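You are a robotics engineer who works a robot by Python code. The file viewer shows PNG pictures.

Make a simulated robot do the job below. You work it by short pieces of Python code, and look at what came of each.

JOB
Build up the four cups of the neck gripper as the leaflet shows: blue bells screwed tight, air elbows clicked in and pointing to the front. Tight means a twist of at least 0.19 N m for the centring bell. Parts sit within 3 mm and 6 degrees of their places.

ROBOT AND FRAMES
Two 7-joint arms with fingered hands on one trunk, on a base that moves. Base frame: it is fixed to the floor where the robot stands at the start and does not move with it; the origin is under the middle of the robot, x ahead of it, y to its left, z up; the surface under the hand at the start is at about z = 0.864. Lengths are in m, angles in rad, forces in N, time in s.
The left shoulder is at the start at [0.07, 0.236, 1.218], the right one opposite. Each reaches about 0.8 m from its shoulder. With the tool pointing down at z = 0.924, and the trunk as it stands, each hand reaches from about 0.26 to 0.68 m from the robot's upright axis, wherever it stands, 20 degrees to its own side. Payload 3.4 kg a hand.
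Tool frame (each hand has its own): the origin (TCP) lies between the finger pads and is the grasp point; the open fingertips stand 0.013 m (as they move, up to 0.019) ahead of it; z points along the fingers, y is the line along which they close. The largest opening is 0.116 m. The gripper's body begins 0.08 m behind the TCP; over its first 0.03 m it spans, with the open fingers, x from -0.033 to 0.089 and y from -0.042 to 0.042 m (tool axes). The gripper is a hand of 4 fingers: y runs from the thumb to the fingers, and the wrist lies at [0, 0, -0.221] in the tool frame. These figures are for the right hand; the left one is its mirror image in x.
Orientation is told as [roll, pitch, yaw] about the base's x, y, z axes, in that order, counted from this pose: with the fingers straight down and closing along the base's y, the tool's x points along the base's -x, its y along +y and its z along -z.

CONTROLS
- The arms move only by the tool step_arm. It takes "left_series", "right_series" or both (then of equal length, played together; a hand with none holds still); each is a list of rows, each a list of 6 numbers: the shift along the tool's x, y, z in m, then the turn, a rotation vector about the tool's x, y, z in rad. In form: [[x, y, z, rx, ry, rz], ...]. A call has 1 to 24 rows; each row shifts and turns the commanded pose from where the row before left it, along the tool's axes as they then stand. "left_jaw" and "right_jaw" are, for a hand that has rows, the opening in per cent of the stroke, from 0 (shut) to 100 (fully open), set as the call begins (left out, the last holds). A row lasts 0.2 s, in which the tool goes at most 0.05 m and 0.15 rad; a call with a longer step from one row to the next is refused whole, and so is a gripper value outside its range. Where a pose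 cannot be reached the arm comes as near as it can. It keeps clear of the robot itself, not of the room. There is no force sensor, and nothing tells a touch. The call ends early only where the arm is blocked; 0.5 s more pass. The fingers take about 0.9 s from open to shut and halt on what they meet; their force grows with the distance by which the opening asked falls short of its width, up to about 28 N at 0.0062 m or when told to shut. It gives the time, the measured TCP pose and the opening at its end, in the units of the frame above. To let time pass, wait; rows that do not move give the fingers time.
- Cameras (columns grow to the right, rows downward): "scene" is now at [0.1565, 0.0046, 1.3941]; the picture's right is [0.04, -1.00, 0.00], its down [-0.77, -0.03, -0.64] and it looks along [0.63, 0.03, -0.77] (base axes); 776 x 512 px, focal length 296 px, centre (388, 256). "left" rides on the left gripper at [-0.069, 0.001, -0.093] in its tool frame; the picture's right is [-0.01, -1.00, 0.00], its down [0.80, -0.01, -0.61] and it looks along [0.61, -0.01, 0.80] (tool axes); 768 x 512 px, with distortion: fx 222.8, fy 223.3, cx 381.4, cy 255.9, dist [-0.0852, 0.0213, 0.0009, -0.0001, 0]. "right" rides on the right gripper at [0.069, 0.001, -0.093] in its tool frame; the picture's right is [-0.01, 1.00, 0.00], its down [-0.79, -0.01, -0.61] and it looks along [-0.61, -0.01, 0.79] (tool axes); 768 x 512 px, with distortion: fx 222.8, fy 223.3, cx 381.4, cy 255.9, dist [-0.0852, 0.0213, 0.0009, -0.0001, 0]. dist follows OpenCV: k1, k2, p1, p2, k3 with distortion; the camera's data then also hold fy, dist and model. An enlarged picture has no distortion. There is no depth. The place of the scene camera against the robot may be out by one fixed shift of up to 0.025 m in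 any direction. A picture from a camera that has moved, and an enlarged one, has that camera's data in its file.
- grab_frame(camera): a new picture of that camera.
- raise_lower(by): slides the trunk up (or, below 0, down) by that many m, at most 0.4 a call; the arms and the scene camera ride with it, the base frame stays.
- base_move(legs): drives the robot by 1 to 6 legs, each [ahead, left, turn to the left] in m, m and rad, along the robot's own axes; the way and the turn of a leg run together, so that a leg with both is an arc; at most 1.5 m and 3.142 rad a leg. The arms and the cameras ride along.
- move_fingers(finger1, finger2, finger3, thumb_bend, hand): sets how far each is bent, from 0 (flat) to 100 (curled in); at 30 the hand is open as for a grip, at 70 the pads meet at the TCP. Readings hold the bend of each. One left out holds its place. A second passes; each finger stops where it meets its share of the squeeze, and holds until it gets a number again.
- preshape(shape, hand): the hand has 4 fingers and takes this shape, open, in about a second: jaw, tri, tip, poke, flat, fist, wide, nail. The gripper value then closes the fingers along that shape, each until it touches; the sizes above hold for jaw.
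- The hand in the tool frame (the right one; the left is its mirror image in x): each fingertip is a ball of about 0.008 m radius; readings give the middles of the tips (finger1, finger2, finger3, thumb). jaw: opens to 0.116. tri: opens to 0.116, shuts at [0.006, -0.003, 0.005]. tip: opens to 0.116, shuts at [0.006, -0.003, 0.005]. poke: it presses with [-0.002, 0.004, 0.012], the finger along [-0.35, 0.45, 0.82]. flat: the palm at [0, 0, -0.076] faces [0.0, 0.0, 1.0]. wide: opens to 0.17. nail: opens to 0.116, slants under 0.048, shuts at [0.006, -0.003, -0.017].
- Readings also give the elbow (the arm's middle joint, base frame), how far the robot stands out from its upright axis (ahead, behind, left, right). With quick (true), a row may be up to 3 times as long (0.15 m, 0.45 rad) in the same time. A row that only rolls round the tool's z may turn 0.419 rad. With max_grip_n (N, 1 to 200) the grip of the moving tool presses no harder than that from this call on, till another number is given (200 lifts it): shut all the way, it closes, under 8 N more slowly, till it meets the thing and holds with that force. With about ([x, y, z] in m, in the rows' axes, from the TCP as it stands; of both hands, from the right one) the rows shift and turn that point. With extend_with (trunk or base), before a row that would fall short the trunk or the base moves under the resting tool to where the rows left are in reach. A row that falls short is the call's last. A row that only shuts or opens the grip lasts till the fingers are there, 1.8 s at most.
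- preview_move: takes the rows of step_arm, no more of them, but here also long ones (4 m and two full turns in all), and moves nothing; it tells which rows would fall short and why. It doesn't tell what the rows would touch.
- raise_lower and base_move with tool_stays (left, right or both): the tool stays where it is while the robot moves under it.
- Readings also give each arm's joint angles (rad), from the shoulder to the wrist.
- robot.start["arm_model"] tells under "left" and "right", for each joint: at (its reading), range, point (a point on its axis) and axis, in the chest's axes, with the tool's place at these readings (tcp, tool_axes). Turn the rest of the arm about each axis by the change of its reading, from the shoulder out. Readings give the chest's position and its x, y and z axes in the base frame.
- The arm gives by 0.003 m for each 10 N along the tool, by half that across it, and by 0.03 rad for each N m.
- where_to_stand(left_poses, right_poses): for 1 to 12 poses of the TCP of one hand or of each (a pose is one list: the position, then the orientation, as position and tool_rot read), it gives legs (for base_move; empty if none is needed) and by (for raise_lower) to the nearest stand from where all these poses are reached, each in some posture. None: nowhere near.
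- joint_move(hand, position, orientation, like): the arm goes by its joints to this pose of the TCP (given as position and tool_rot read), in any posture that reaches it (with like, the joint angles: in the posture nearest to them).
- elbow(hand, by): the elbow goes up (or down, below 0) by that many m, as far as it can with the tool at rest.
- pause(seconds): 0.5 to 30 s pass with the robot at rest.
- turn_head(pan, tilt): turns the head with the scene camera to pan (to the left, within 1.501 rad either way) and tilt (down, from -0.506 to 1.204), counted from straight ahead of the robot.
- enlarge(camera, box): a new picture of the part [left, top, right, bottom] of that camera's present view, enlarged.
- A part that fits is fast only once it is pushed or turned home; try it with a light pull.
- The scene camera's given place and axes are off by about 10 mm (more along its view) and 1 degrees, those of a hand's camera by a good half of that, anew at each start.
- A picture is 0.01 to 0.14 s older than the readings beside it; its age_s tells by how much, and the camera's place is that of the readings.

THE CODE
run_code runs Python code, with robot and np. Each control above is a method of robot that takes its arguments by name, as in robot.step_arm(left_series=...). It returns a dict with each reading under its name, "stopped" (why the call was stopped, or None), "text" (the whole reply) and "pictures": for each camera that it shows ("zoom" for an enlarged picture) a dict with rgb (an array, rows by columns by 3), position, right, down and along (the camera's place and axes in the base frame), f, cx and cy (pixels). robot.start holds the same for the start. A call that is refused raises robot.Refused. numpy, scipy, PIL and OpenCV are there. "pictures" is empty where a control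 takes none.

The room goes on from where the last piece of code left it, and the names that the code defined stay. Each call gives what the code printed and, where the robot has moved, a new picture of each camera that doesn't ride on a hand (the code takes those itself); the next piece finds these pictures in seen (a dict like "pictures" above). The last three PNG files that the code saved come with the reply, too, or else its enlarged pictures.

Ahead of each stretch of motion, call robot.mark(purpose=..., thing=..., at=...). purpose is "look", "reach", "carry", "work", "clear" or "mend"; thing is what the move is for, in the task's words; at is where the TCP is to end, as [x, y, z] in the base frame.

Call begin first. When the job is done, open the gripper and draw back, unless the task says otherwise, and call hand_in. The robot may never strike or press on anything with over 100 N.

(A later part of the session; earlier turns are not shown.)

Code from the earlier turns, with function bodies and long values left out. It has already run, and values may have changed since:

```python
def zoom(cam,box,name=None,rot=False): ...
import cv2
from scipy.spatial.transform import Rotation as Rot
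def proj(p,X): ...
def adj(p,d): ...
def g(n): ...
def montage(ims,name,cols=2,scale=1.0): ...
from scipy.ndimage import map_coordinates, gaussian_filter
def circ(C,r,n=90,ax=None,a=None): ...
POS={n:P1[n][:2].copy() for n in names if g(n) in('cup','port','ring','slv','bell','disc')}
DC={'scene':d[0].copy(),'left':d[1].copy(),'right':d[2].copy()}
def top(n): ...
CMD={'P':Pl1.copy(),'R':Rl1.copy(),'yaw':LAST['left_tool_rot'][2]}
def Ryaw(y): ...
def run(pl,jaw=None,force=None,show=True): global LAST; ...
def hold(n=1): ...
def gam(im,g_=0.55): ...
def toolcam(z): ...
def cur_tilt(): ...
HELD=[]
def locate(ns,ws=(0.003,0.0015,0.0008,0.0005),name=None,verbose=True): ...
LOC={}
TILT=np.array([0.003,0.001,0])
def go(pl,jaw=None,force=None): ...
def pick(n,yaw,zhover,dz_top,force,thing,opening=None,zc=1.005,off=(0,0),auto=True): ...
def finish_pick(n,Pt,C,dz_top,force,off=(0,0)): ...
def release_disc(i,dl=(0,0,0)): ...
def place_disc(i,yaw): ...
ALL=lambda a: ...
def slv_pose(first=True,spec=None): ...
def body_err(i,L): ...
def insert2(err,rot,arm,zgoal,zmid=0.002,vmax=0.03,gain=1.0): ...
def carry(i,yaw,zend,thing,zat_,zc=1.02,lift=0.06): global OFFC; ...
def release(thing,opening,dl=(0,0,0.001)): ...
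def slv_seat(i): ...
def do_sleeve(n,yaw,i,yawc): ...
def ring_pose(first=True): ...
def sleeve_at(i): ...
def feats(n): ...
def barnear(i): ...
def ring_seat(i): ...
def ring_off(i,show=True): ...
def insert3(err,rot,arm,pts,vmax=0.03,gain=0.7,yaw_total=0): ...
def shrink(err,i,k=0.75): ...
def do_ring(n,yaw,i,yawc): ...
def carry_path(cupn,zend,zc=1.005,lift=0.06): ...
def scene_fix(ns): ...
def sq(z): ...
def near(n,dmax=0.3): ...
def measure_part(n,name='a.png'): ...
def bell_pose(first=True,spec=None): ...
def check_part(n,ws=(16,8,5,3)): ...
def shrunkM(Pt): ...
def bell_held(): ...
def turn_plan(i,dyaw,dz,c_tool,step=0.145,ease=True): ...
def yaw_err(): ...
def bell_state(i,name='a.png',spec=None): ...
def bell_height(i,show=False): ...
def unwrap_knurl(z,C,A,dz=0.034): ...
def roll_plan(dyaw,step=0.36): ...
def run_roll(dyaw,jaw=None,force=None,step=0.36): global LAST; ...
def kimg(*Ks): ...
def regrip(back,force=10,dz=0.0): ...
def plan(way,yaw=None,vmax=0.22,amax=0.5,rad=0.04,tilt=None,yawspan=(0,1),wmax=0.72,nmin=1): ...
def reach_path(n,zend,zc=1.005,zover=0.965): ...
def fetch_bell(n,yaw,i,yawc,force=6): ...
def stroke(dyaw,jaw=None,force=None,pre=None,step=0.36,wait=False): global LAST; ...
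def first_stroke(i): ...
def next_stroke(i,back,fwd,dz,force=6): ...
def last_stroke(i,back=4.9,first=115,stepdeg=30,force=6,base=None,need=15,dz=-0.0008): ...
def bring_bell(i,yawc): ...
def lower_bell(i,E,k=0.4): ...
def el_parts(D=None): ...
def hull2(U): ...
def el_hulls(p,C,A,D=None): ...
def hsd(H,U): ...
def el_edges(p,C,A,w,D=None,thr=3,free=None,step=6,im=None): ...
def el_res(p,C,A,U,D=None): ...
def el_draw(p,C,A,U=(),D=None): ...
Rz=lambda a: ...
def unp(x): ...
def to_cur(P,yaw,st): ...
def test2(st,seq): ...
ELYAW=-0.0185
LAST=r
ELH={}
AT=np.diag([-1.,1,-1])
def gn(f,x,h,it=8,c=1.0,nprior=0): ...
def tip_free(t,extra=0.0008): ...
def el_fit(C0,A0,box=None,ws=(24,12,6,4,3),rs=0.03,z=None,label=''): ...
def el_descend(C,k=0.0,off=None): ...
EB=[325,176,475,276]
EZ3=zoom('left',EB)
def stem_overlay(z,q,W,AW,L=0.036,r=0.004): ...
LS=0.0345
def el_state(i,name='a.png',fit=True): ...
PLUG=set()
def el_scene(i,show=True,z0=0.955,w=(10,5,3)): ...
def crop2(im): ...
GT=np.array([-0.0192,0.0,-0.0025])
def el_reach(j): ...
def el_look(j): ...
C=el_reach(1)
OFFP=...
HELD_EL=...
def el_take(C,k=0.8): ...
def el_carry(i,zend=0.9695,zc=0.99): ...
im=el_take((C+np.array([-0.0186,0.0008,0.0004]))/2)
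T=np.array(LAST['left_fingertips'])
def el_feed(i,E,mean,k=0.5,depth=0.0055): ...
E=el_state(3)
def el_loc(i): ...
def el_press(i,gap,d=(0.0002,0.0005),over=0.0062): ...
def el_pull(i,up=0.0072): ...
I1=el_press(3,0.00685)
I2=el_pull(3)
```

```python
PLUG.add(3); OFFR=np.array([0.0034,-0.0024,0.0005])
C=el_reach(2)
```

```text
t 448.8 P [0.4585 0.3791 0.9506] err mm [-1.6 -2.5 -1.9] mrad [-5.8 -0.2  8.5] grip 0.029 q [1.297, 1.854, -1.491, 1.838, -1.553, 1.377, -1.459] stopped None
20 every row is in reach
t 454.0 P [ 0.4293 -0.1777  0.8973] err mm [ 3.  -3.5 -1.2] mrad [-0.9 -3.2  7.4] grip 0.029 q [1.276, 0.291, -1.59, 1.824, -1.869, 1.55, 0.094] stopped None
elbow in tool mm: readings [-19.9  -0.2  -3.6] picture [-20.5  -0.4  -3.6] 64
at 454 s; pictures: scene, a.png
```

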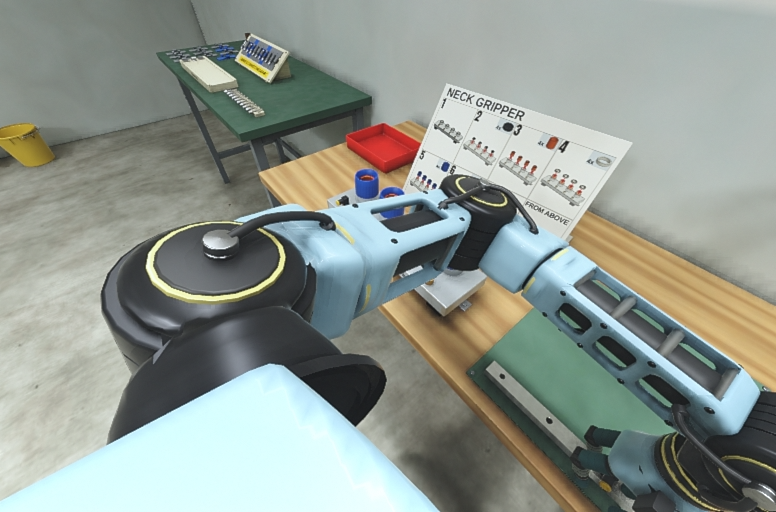

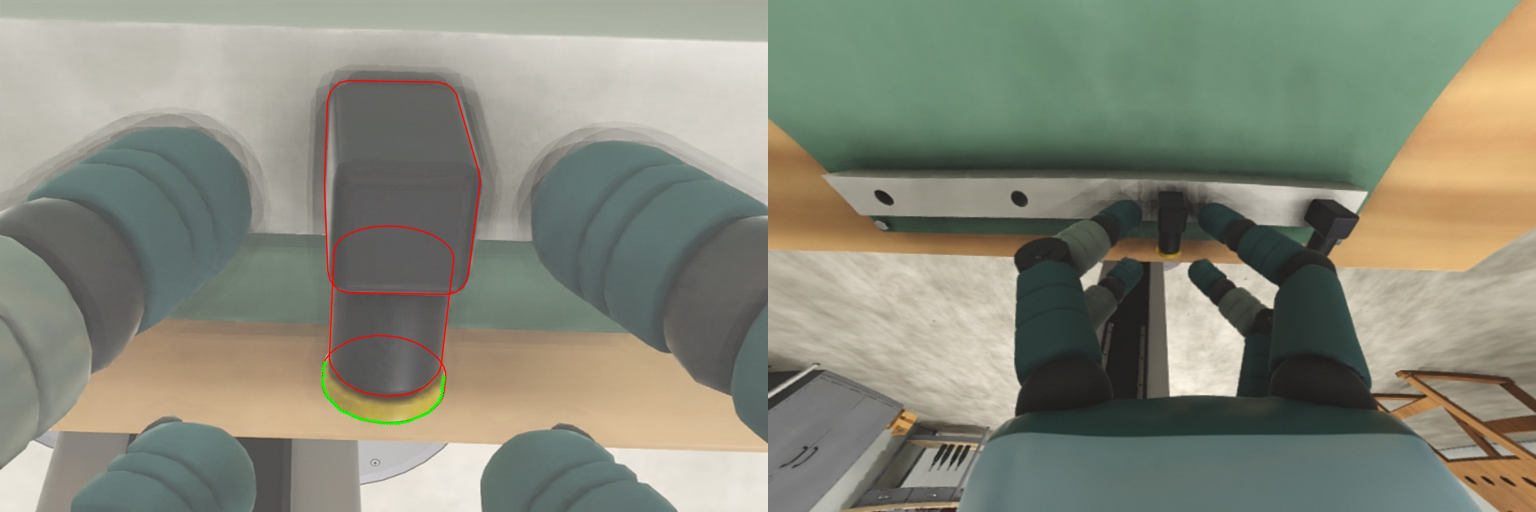

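```python
im=el_take(GT); montage([im],'b.png')
T=np.array(LAST['left_fingertips']); assert 0.020<T[0,1]-T[3,1]<0.031
OFFP[2]=np.array([-0.0005,-0.0006,-0.0003])
el_carry(2,zend=0.9685); ELH['C']=np.array([-0.0202,-0.0003,-0.0043]); E=el_state(2)
```

```text
t 455.7 P [ 0.4294 -0.1775  0.8977] err mm [ 3.1 -3.3 -0.8] mrad [-0.8 -1.2  7.4] grip 0.0084 q [1.278, 0.293, -1.59, 1.824, -1.869, 1.552, 0.094] stopped None
[[-0.019, 0.0125, 0.0042], [0.0191, 0.0057, 0.005], [0.0186, -0.0074, 0.0035], [-0.0176, -0.0136, 0.0041]]
17 every row is in reach
t 460.1 P [0.4572 0.2871 0.9693] err mm [-0.1 -0.2  0.5] mrad [-2.8 -1.2  7.4] grip 0.0081 q [1.29, 1.81, -1.408, 2.103, -1.58, 1.447, -1.145] stopped None
[[-0.019, 0.0125, 0.0042], [0.0194, 0.0056, 0.0041], [0.0188, -0.0059, 0.0035], [-0.0177, -0.013, 0.004]]
locate {'port2': [(25, 25)], 'port1': [(26, 26), (26, 26), (58, 58)]} P [0.4573 0.2887 0.9684] true-cmd mm [-0.02  1.45 -0.45] tilt mrad [9.2 4.4 9. ]
 elbow top in tool mm [-19.95  -0.68  -3.15] turn deg (own axes) [ 0.37 -0.02 -1.31] n 139 med px 0.39
tip-port mm [1.61 2.13 4.47] to turn deg [-0.89 -0.24  0.68] block gap mm 16.51 tips [[-0.019, 0.0125, 0.0042], [0.0194, 0.0056, 0.0041], [0.0188, -0.0059, 0.0035], [-0.0177, -0.013, 0.004]]
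at 460 s; pictures: scene, b.png, a.png
```

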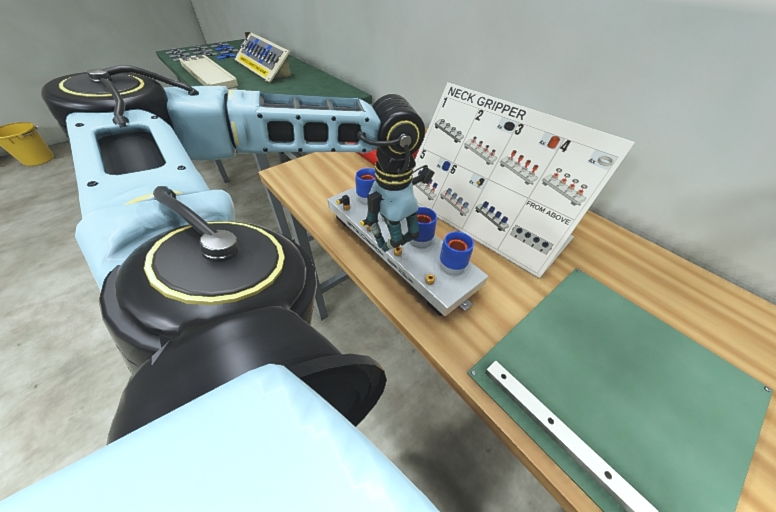

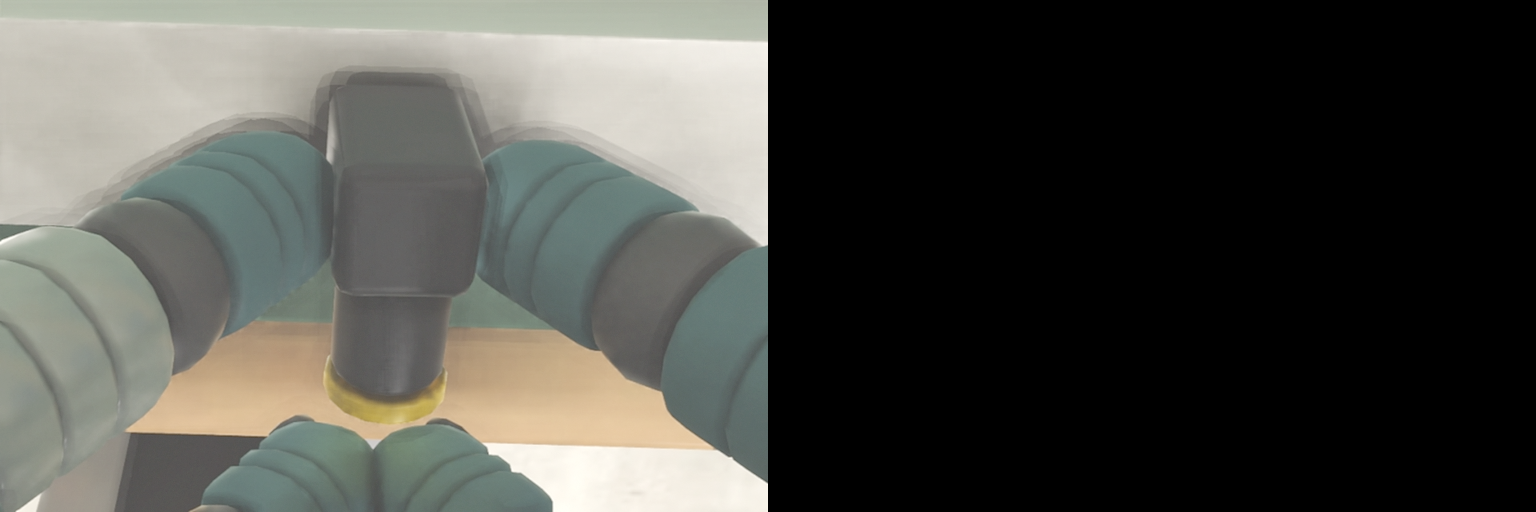

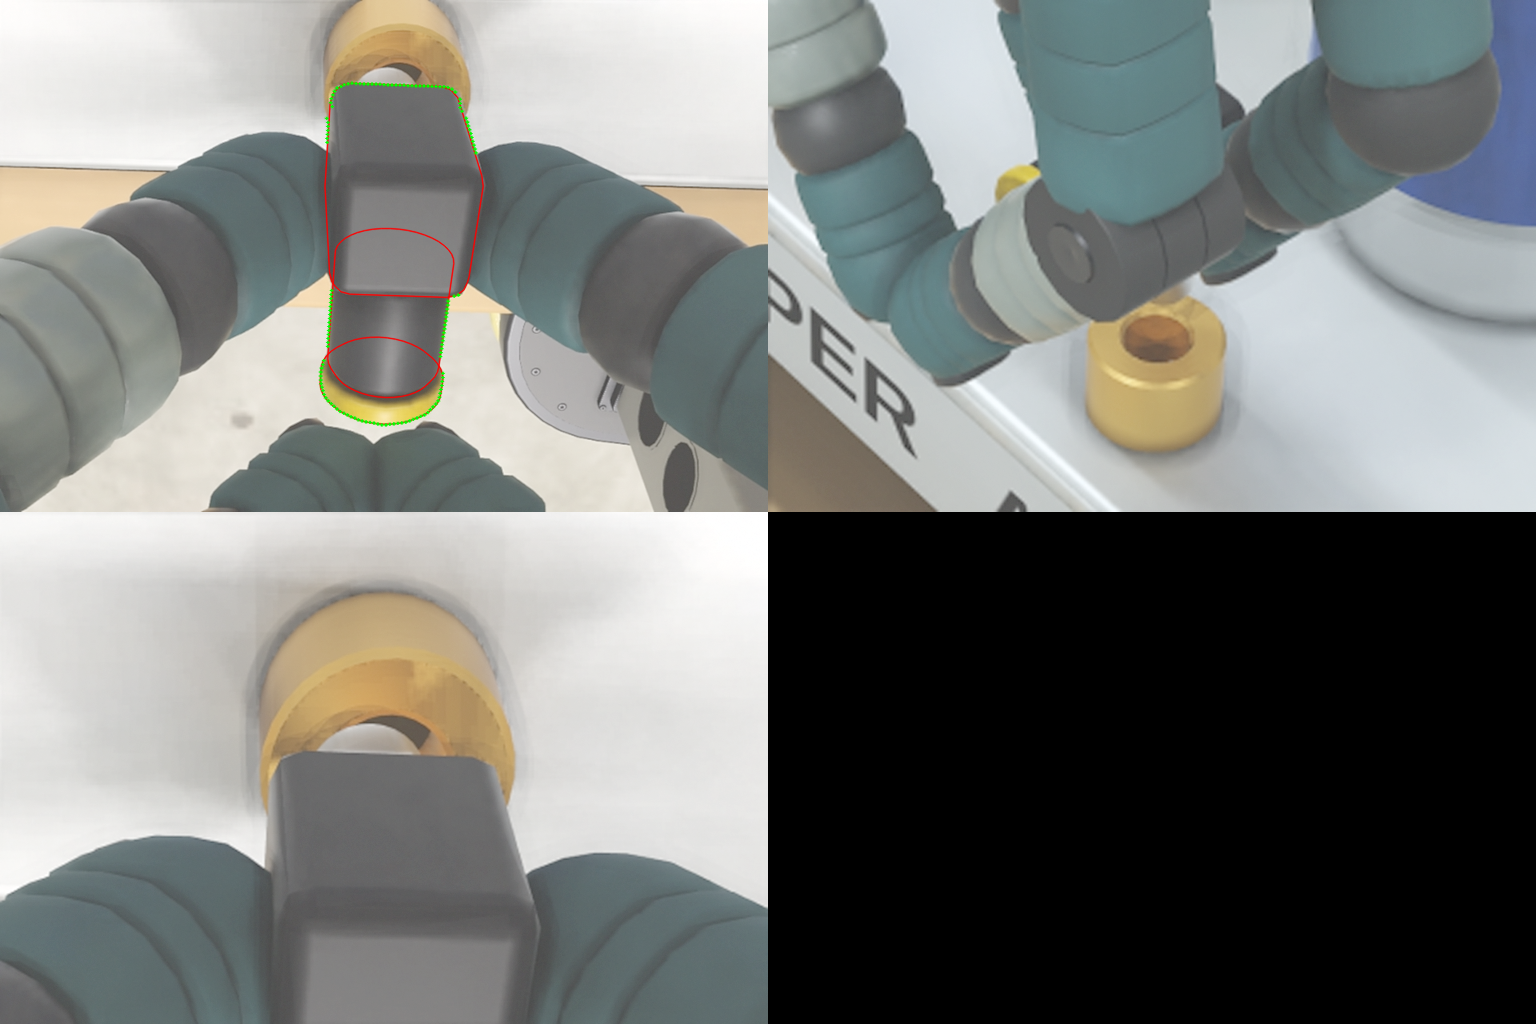

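```python
E=(E[0]+[0.0003,0.0002,0],E[1],E[2])
el_feed(2,E,np.array([-0.0007,0.0003,-0.0004])); E=el_state(2)
```

```text
t 461.8 P [0.4544 0.2847 0.9621] err mm [-1.2 -1.   3.3] mrad [-4.  -9.2 11.2] grip 0.0076 q [1.276, 1.817, -1.424, 2.112, -1.585, 1.407, -1.133] stopped None
locate {'port2': [(25, 25)], 'port1': [(25, 25), (25, 25), (57, 57)]} P [0.4548 0.2855 0.9612] true-cmd mm [-0.82 -0.24  2.47] tilt mrad [-1.9 -7.8 10.7]
 elbow top in tool mm [-20.31  -0.97  -3.86] turn deg (own axes) [ 0.66 -0.29  1.06] n 137 med px 0.44
tip-port mm [ 0.05 -1.4  -1.7 ] to turn deg [-0.54  0.74 -2.26] block gap mm 10.35 tips [[-0.0189, 0.0112, 0.0042], [0.0194, 0.0056, 0.0041], [0.0188, -0.0059, 0.0035], [-0.0188, -0.0135, 0.004]]
at 462 s; pictures: scene, a.png
```

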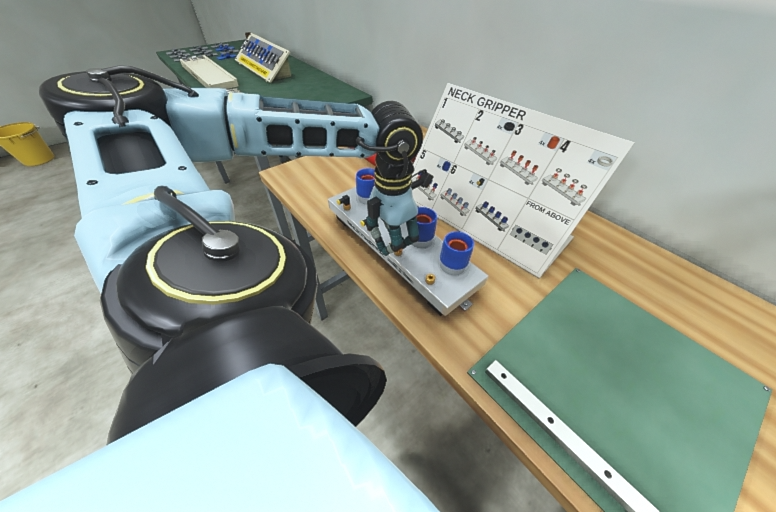

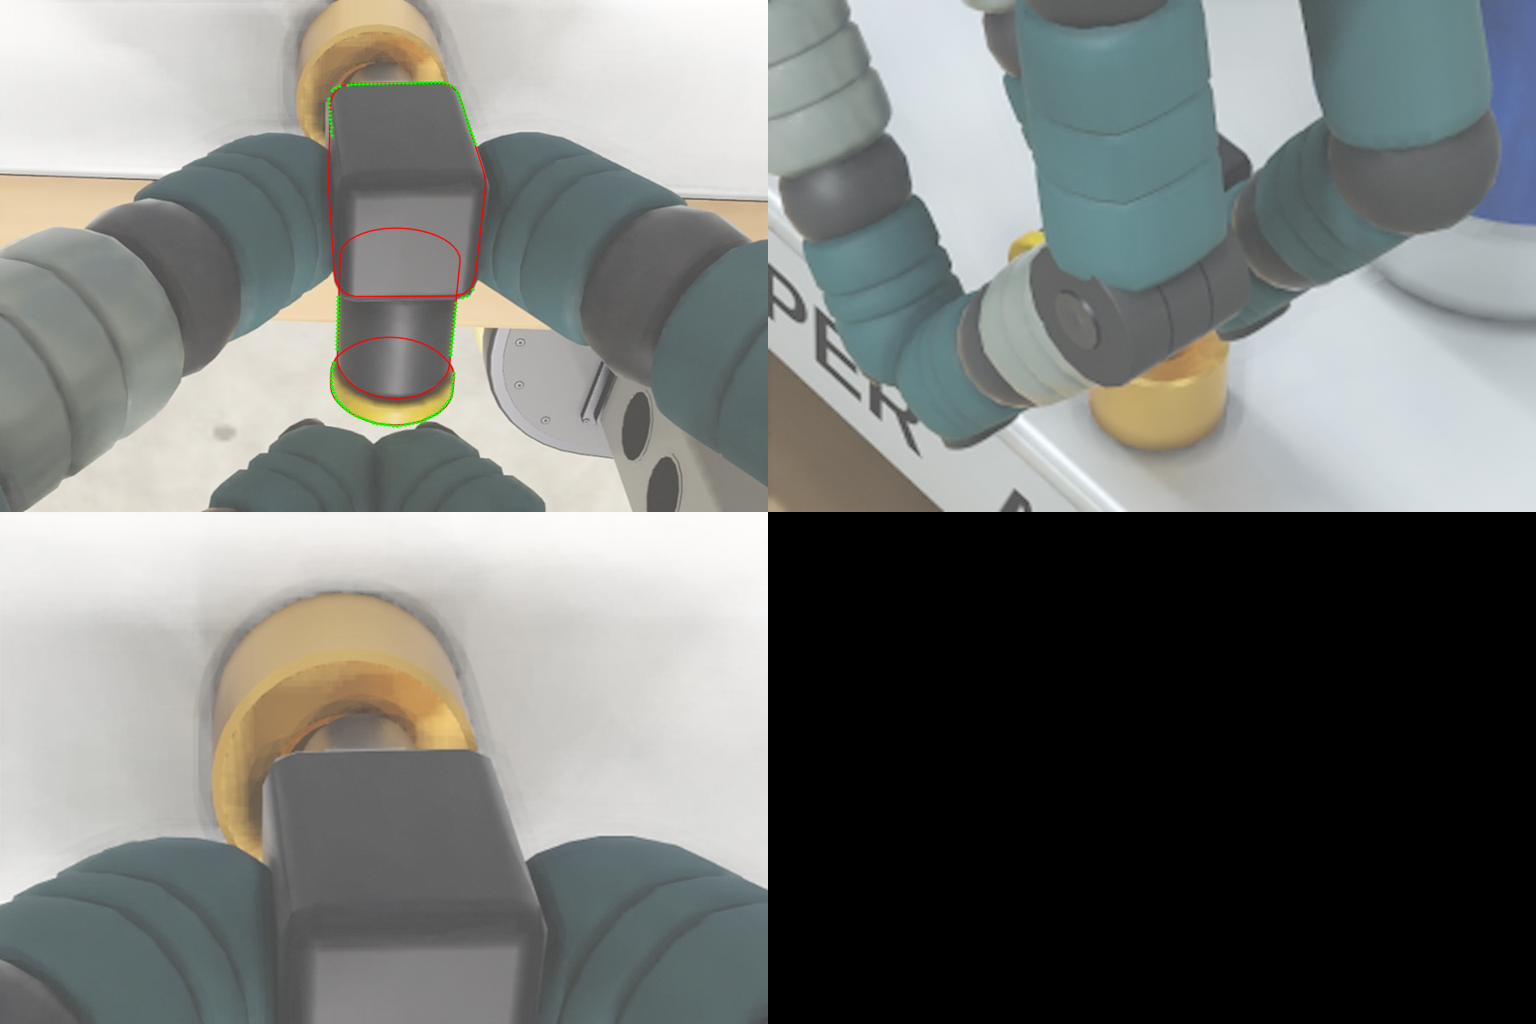

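```python
robot.mark(purpose='mend',thing='air elbow',at=[float(POS['port2'][0]-0.02),float(POS['port2'][1]),0.958])
p0=CMD['P'].copy(); t0=cur_tilt(); y0=CMD['yaw']; dy=-np.radians(1.7); arm=E[2]
def at(u,dz): 
    sh=np.cross([0,0,dy*u],arm); return (p0+np.array([-0.0001,0.0012,0])*u-sh+[0,0,dz],Rot.from_rotvec(t0).as_matrix()@Ryaw(y0+dy*u),y0+dy*u)
run([at(0.3,0.003),at(1,0.0045),at(1,0.003),at(1,0.001),at(1,-0.0005)])
E=el_state(2)
```

```text
t 463.4 P [0.4534 0.2852 0.9597] err mm [-2.2 -2.3  1.4] mrad [ 1.8 -8.3 10.9] grip 0.0076 q [1.271, 1.82, -1.422, 2.112, -1.587, 1.407, -1.162] stopped None
locate {'port2': [(25, 25)], 'port1': [(25, 25), (25, 25), (57, 57)]} P [0.4538 0.2873 0.9611] true-cmd mm [-1.75 -0.23  2.85] tilt mrad [ 4.3 -5.2 12.7]
 elbow top in tool mm [-20.16  -1.03  -3.16] turn deg (own axes) [-0.83 -0.45 -0.97] n 134 med px 0.5
tip-port mm [-1.15 -0.91 -2.58] to turn deg [0.59 0.72 1.35] block gap mm 9.46 tips [[-0.0189, 0.0112, 0.0042], [0.0194, 0.0056, 0.0041], [0.0188, -0.0059, 0.0035], [-0.0186, -0.013, 0.0039]]
at 463 s; pictures: scene, a.png
```

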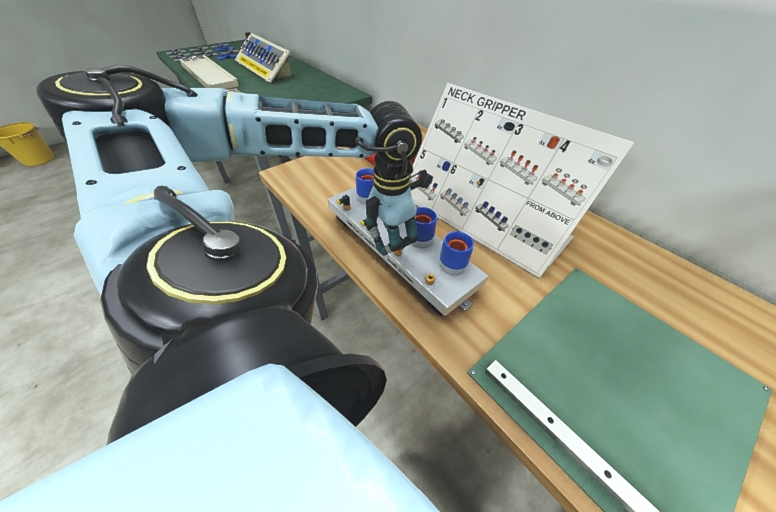

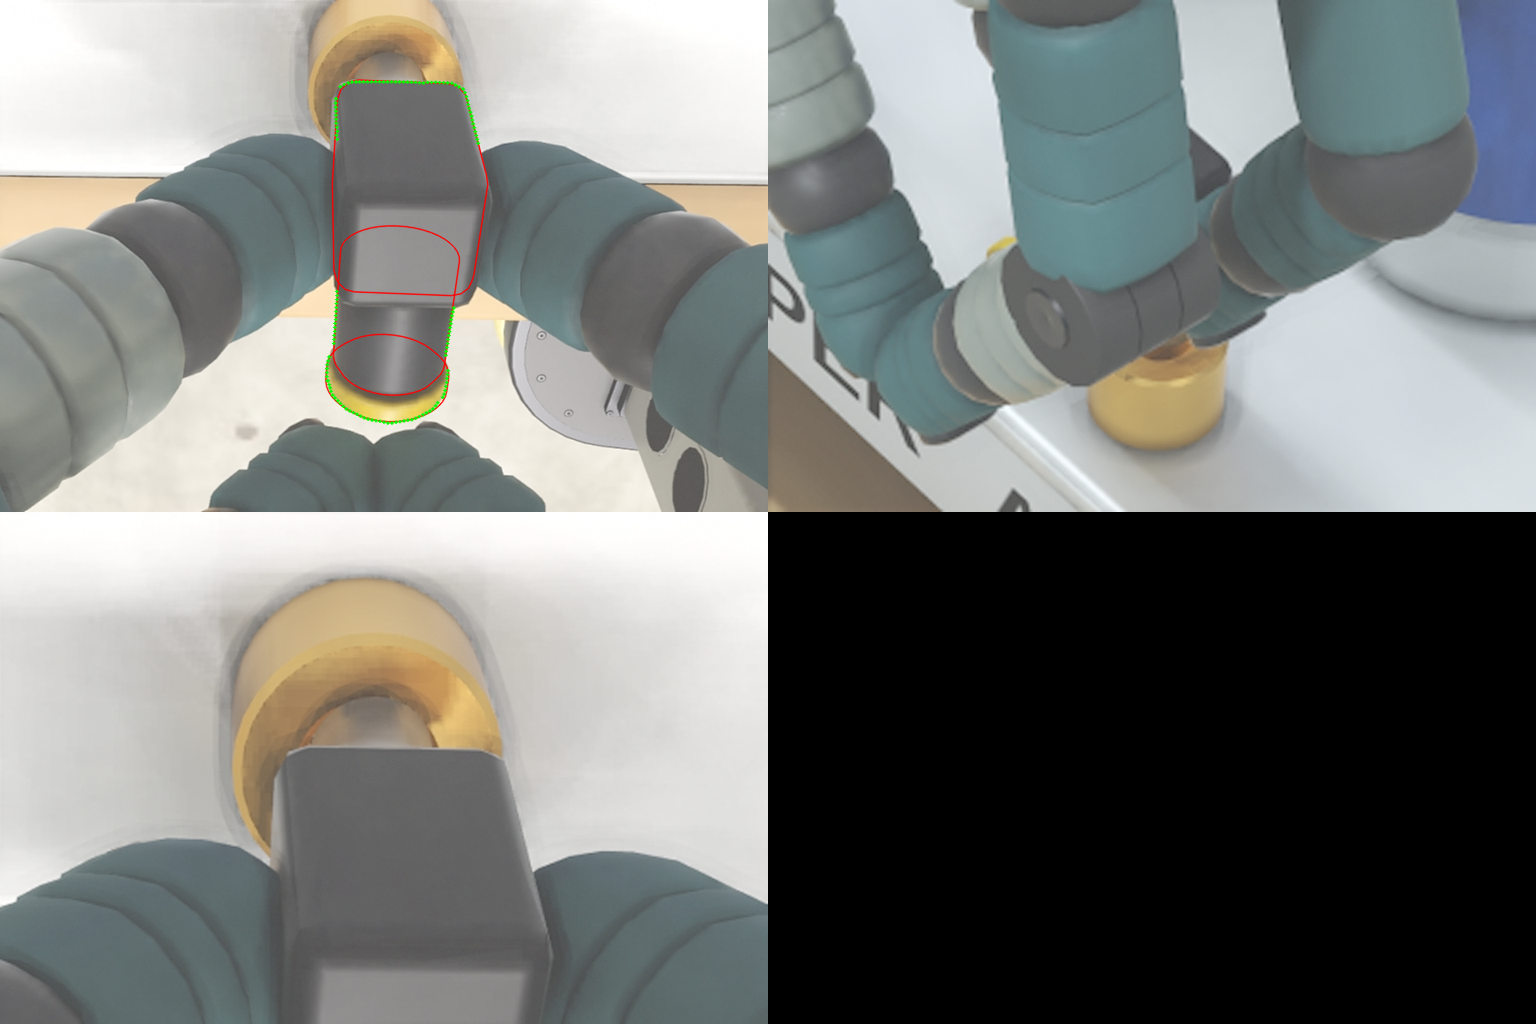

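```python
z=zoom('left',[365,178,440,268]); t=toolcam(z); print(z['rgb'].shape)
def fit_pts(t,obs,C0):
    """obs: (model point, picture row); unknown x, z and pitch"""
    def f(v):
        A=AT@Rot.from_rotvec([0,v[2],0]).as_matrix(); C=C0+[v[0],0,v[1]]
        return np.array([proj(t,C+A@np.array(X))[0,1]-row for X,row in obs])
    v,r=gn(f,np.zeros(3),[1e-5,1e-5,5e-4],it=20,c=5); return C0+[v[0],0,v[1]],v[2],r
col=int(proj(t,np.array([-0.02,-0.001,0.0]))[0,0]); prof=gaussian_filter(np.asarray(z['rgb'],float)[:,col-12:col+12].mean(1),(1,0))
gr=np.linalg.norm(np.gradient(prof,axis=0),axis=1); pk=[i for i in range(2,len(gr)-2) if gr[i]==gr[i-2:i+3].max() and gr[i]>1.5]
print(col,[(i,round(gr[i],1)) for i in pk])
b=robot.grab_frame(camera='scene')['pictures']['scene']
montage([gam(z)],'a.png'); montage([gam(EZ3),gam(zoom('left',EB))],'b.png')
```

```text
(512, 768, 3)
398 [(2, np.float64(13.2)), (12, np.float64(5.5)), (21, np.float64(8.6)), (29, np.float64(5.8)), (42, np.float64(5.6)), (47, np.float64(2.4)), (53, np.float64(3.8)), (58, np.float64(3.4)), (76, np.float64(37.2)), (219, np.float64(11.4)), (323, np.float64(16.9)), (331, np.float64(7.3)), (425, np.float64(10.1)), (437, np.float64(27.5)), (456, np.float64(27.9)), (466, np.float64(59.6))]
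at 463 s; pictures: a.png, b.png
```

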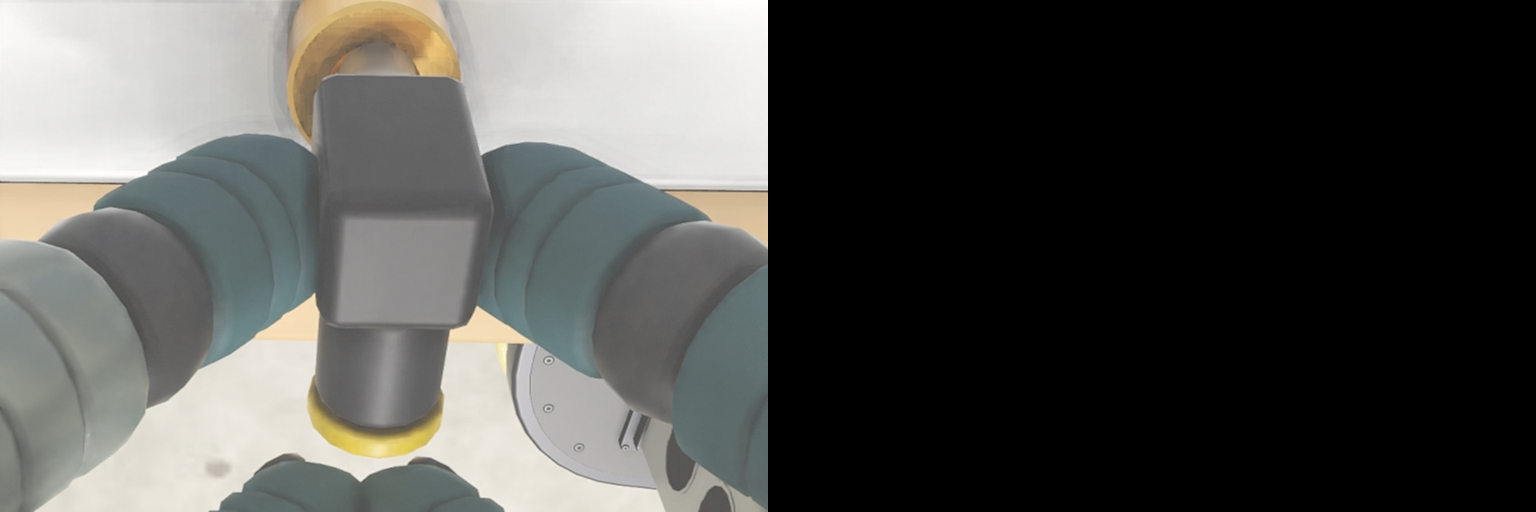

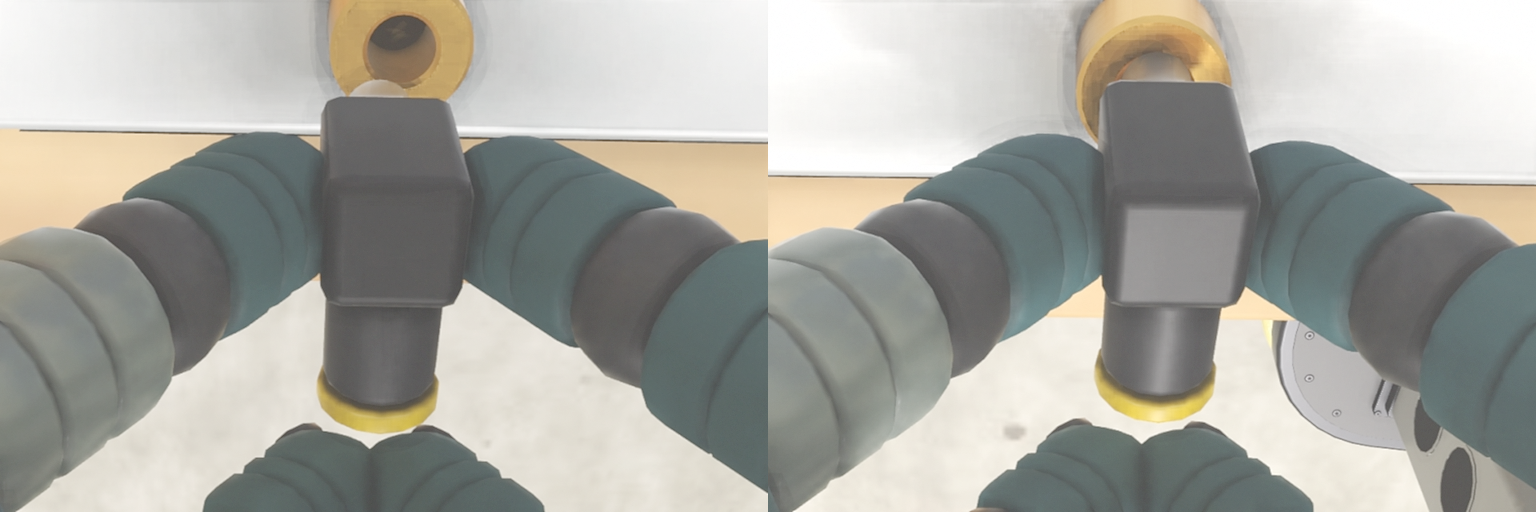

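```python
zE=zoom('left',EB); tE=toolcam(zE)
Cref=np.array([-0.01995,-0.00068,-0.00315])
MPT=[(0.0069-0.0006,0,-0.0229+0.0006),(0.0052,0,0),(-0.0056,0,0),(-0.0230,0,-0.00746+0.0061)]
pred=[proj(tE,Cref+AT@np.array(X))[0,1] for X in MPT]; print(np.round(pred,1))
ref=[84,186,290,424]; now=[79.5,207.8,301.4,421.1]
Cn,pitch,r=fit_pts(tE,[(X,n-rf+p) for X,n,rf,p in zip(MPT,now,ref,pred)],Cref); print(Cn*1e3,np.degrees(pitch),r)
An=AT@Rot.from_rotvec([0,pitch,0]).as_matrix()
C2,A2,im=el_fit(Cn,An,z=zE,rs=0.01,ws=(8,5,3))
for Cc,Aa in ((Cn,An),(C2,A2)):
    W=LOC['P']+LOC['R']@Cc; AW=LOC['R']@Aa
    print('top',(W-top('port2'))*1e3,'tip',(W+AW@[0,0,-LS]-top('port2'))*1e3,np.degrees(Rot.from_matrix(AW@Rz(ELYAW).T).as_rotvec()))
z4=zoom('left',[370,165,440,212]); im2=stem_overlay(z4,toolcam(z4),C2,A2,L=0.0355)
q=adj(z4,DC['left']+LOC['v'])
for rr in (0.00487,0.0085):
    for u in proj(q,circ(top('port2'),rr,50)): cv2.circle(im2,(int((u[0]-.5)*16),int((u[1]-.5)*16)),14,(0,0,255),-1,cv2.LINE_AA,4)
montage([im,im2,gam(z4)],'a.png')
```

```text
[ 86.7 190.5 292.2 424.5]
[-18.4337  -0.68    -3.6903] -6.668556570636196 [ 0.0743 -0.5988  0.9723 -0.4199]
 elbow top in tool mm [-18.39  -1.16  -3.86] turn deg (own axes) [-0.16 -6.77 -0.57] n 135 med px 0.45
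top [-3.3036 -0.155  32.4338] tip [ 0.8794 -0.1078 -1.8116] [ 0.1025 -6.9637 -0.3949]
top [-3.3603 -0.6304 32.6026] tip [ 0.8828 -0.6998 -1.6354] [-0.0558 -7.0655 -0.9668]
at 463 s; pictures: a.png
```

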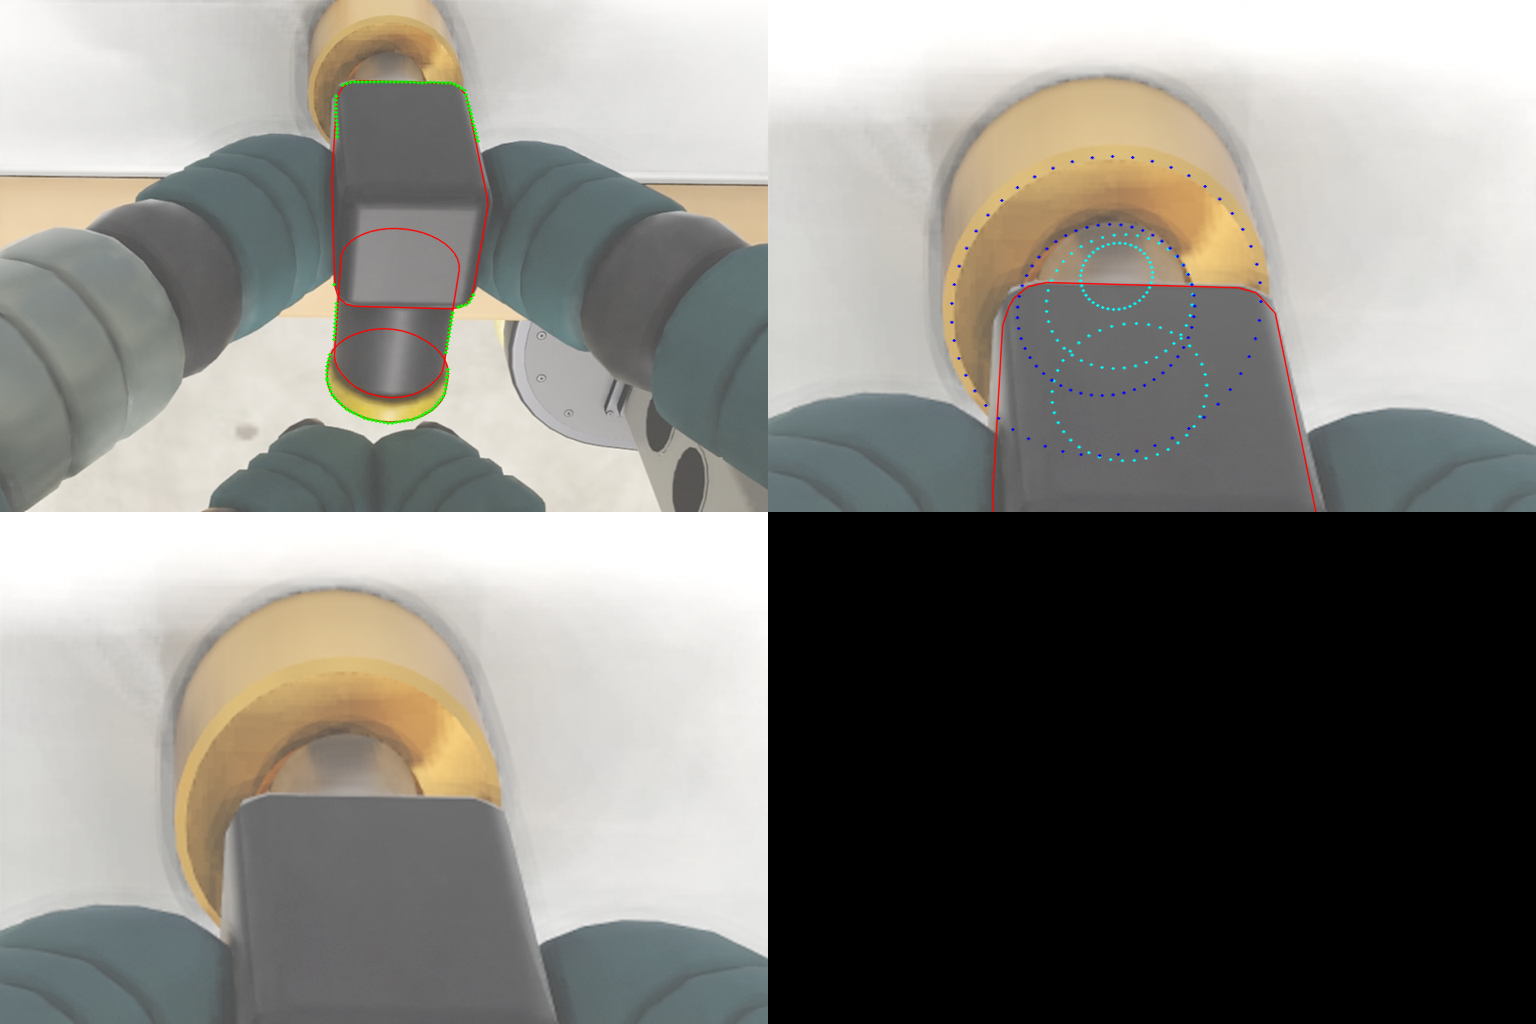

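```python
def el_pose2(C0,A0,ws=(14,8,5,3),rs=0.05):
    """outline plus the two inner edges of the top face, which fix the pitch"""
    z=zoom('left',EB); t=toolcam(z); free=tip_free(t); im=gaussian_filter(np.sqrt(np.asarray(z['rgb'],float)/255)*255,(1.2,1.2,0)); L=im.mean(2); v=np.zeros(6)
    PA=lambda v:(C0+v[:3],A0@Rot.from_rotvec(v[3:]).as_matrix())
    XE=np.array([[x_,y_,0] for x_ in (0.00556,-0.00540) for y_ in np.linspace(-0.0035,0.0035,8)]); sg=np.r_[[1]*8,[-1]*8]
    for w in ws:
        C,A=PA(v); U=el_edges(t,C,A,w,thr=1.5,free=free,step=4,im=im); Q=proj(t,C+XE@A.T); rows=[];ok=[]
        for q,s_ in zip(Q,sg):
            d=np.arange(-w-4,w+4.01,0.5); gr=s_*np.gradient(map_coordinates(L,[q[1]+d-0.5,np.full(len(d),q[0]-0.5)],order=1),0.5); j=int(np.argmax(gr))
            rows.append(q[1]+d[j]); ok.append(gr[j]>2.0 and 0<j<len(d)-1)
        rows=np.array(rows); ok=np.array(ok)
        f=lambda v:np.r_[el_res(t,*PA(v),U),np.repeat((proj(t,PA(v)[0]+XE@PA(v)[1].T)[:,1]-rows)[ok],3),3*v[3:]/np.array([0.012,rs,0.03]),3*v[:3]/0.005]
        v,r=gn(f,v,[2e-5]*3+[1e-3]*3,it=8,c=max(0.8,w/4),nprior=6)
    C,A=PA(v); ELH.update(C=C,A=A,z=z,U=U)
    print('elbow top in tool mm',np.round(C*1e3,2),'turn deg',np.round(np.degrees(Rot.from_matrix(AT.T@A).as_rotvec()),2),'n',len(U),int(ok.sum()),'med px',round(float(np.median(np.abs(r))),2))
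    return C,A,el_draw(t,C,A,np.vstack([U[:,:2],np.c_[Q[:,0],rows][ok]]))
def el_state2(i,name='a.png'):
    ns=['port%d'%k for k in (i,i-1,i-2,i+1) if 1<=k<=4 and k not in PLUG]; locate(ns)
    C,A,im=el_pose2(ELH['C'],ELH['A'])
    W=LOC['P']+LOC['R']@C; AW=LOC['R']@A; rot=Rot.from_matrix(Rz(ELYAW)@AW.T).as_rotvec()
    tip=W+AW@[0,0,-LS]; err=tip-top('port%d'%i); gap=W[2]-0.955
    print('tip-port mm',np.round(err*1e3,2),'to turn deg',np.round(np.degrees(rot),2),'above seat mm',round(gap*1e3,2),'tips',LAST['left_fingertips'])
    z4=zoom('left',[370,165,440,212]); im2=stem_overlay(z4,toolcam(z4),C,A,L=0.037); q=adj(z4,DC['left']+LOC['v'])
    for u in proj(q,circ(top('port%d'%i),0.00487,50)): cv2.circle(im2,(int((u[0]-.5)*16),int((u[1]-.5)*16)),14,(0,0,255),-1,cv2.LINE_AA,4)
    b=robot.grab_frame(camera='scene')['pictures']['scene']; c=proj(sq(b),top('port%d'%i)+[0,0,0.012])[0]
    montage([im,im2,gam(z4),gam(zoom('scene',[int(c[0]-24),int(c[1]-16),int(c[0]+24),int(c[1]+16)]))],name)
    return err,rot,tip-LOC['P']
ELH.update(C=C2,A=A2); E=el_state2(2); print(TILT,cur_tilt())
def el_move(E,goal,rot,mean,k,n=3,via=None):
    """turn about the stem's tip by rot and bring the tip to goal (against the port's mouth)"""
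    err,_,arm=E; e=err-k*(LOC['P']-CMD['P']-mean); p0=CMD['P'].copy(); t0=cur_tilt(); y0=CMD['yaw']; pl=[]
    for m in range(1,n+1):
        u=m/n; u=u*u*(3-2*u)*0.5+u*0.5; ul=u if via is None else via[m-1][0]; uz=u if via is None else via[m-1][1]; r_=rot*ul
        sh=Rot.from_rotvec(r_).apply(arm)-arm; d=(np.array(goal)-e)*[ul,ul,uz]
        pl.append((p0+d-sh,Rot.from_rotvec(t0+r_*[1,1,0]).as_matrix()@Ryaw(y0+r_[2]),y0+r_[2]))
    return run(pl)
assert 5.5<np.degrees(E[1][1])<8.5
el_move(E,(0,0,0.0025),np.radians([0,6.1,0.8]),np.array([-0.0006,0.0002,-0.0004]),1.0,n=4,via=[(0.0,0.6),(0.3,0.95),(0.75,1),(1,1)])
E=el_state2(2,'b.png')
```

```text
locate {'port2': [(25, 25)], 'port1': [(25, 25), (25, 25), (57, 57)]} P [0.4538 0.2873 0.9611] true-cmd mm [-1.76 -0.24  2.84] tilt mrad [ 4.3 -5.2 12.7]
elbow top in tool mm [-18.38  -1.25  -3.74] turn deg [-0.05 -6.64 -0.86] n 134 16 med px 0.49
tip-port mm [ 0.79 -0.74 -1.78] to turn deg [-0.05  6.94  1.26] above seat mm 9.91 tips [[-0.0189, 0.0112, 0.0042], [0.0194, 0.0056, 0.0041], [0.0188, -0.0059, 0.0035], [-0.0186, -0.013, 0.0039]]
[0.003 0.001 0.   ] [ 0.002   0.0032 -0.    ]
t 464.9 P [0.455  0.2868 0.9666] err mm [-2.  -0.7 -1.4] mrad [-2.5 -5.6  8.2] grip 0.0078 q [1.269, 1.74, -1.384, 2.021, -1.529, 1.541, -1.168] stopped None
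locate {'port2': [(25, 25), (19, 21)], 'port1': [(25, 25), (25, 25), (54, 54)]} P [0.4546 0.2884 0.9672] true-cmd mm [-2.32  0.9  -0.8 ] tilt mrad [ -4.8 105.9  10.6]
elbow top in tool mm [-19.36  -1.1   -3.16] turn deg [ 0.01 -1.8  -0.72] n 123 16 med px 0.59
tip-port mm [-3.86  0.6   1.44] to turn deg [ 0.35 -4.26  0.42] above seat mm 13.29 tips [[-0.0189, 0.0112, 0.0042], [0.0194, 0.0056, 0.0041], [0.0188, -0.0059, 0.0035], [-0.0186, -0.013, 0.0039]]
at 465 s; pictures: scene, a.png, b.png
```

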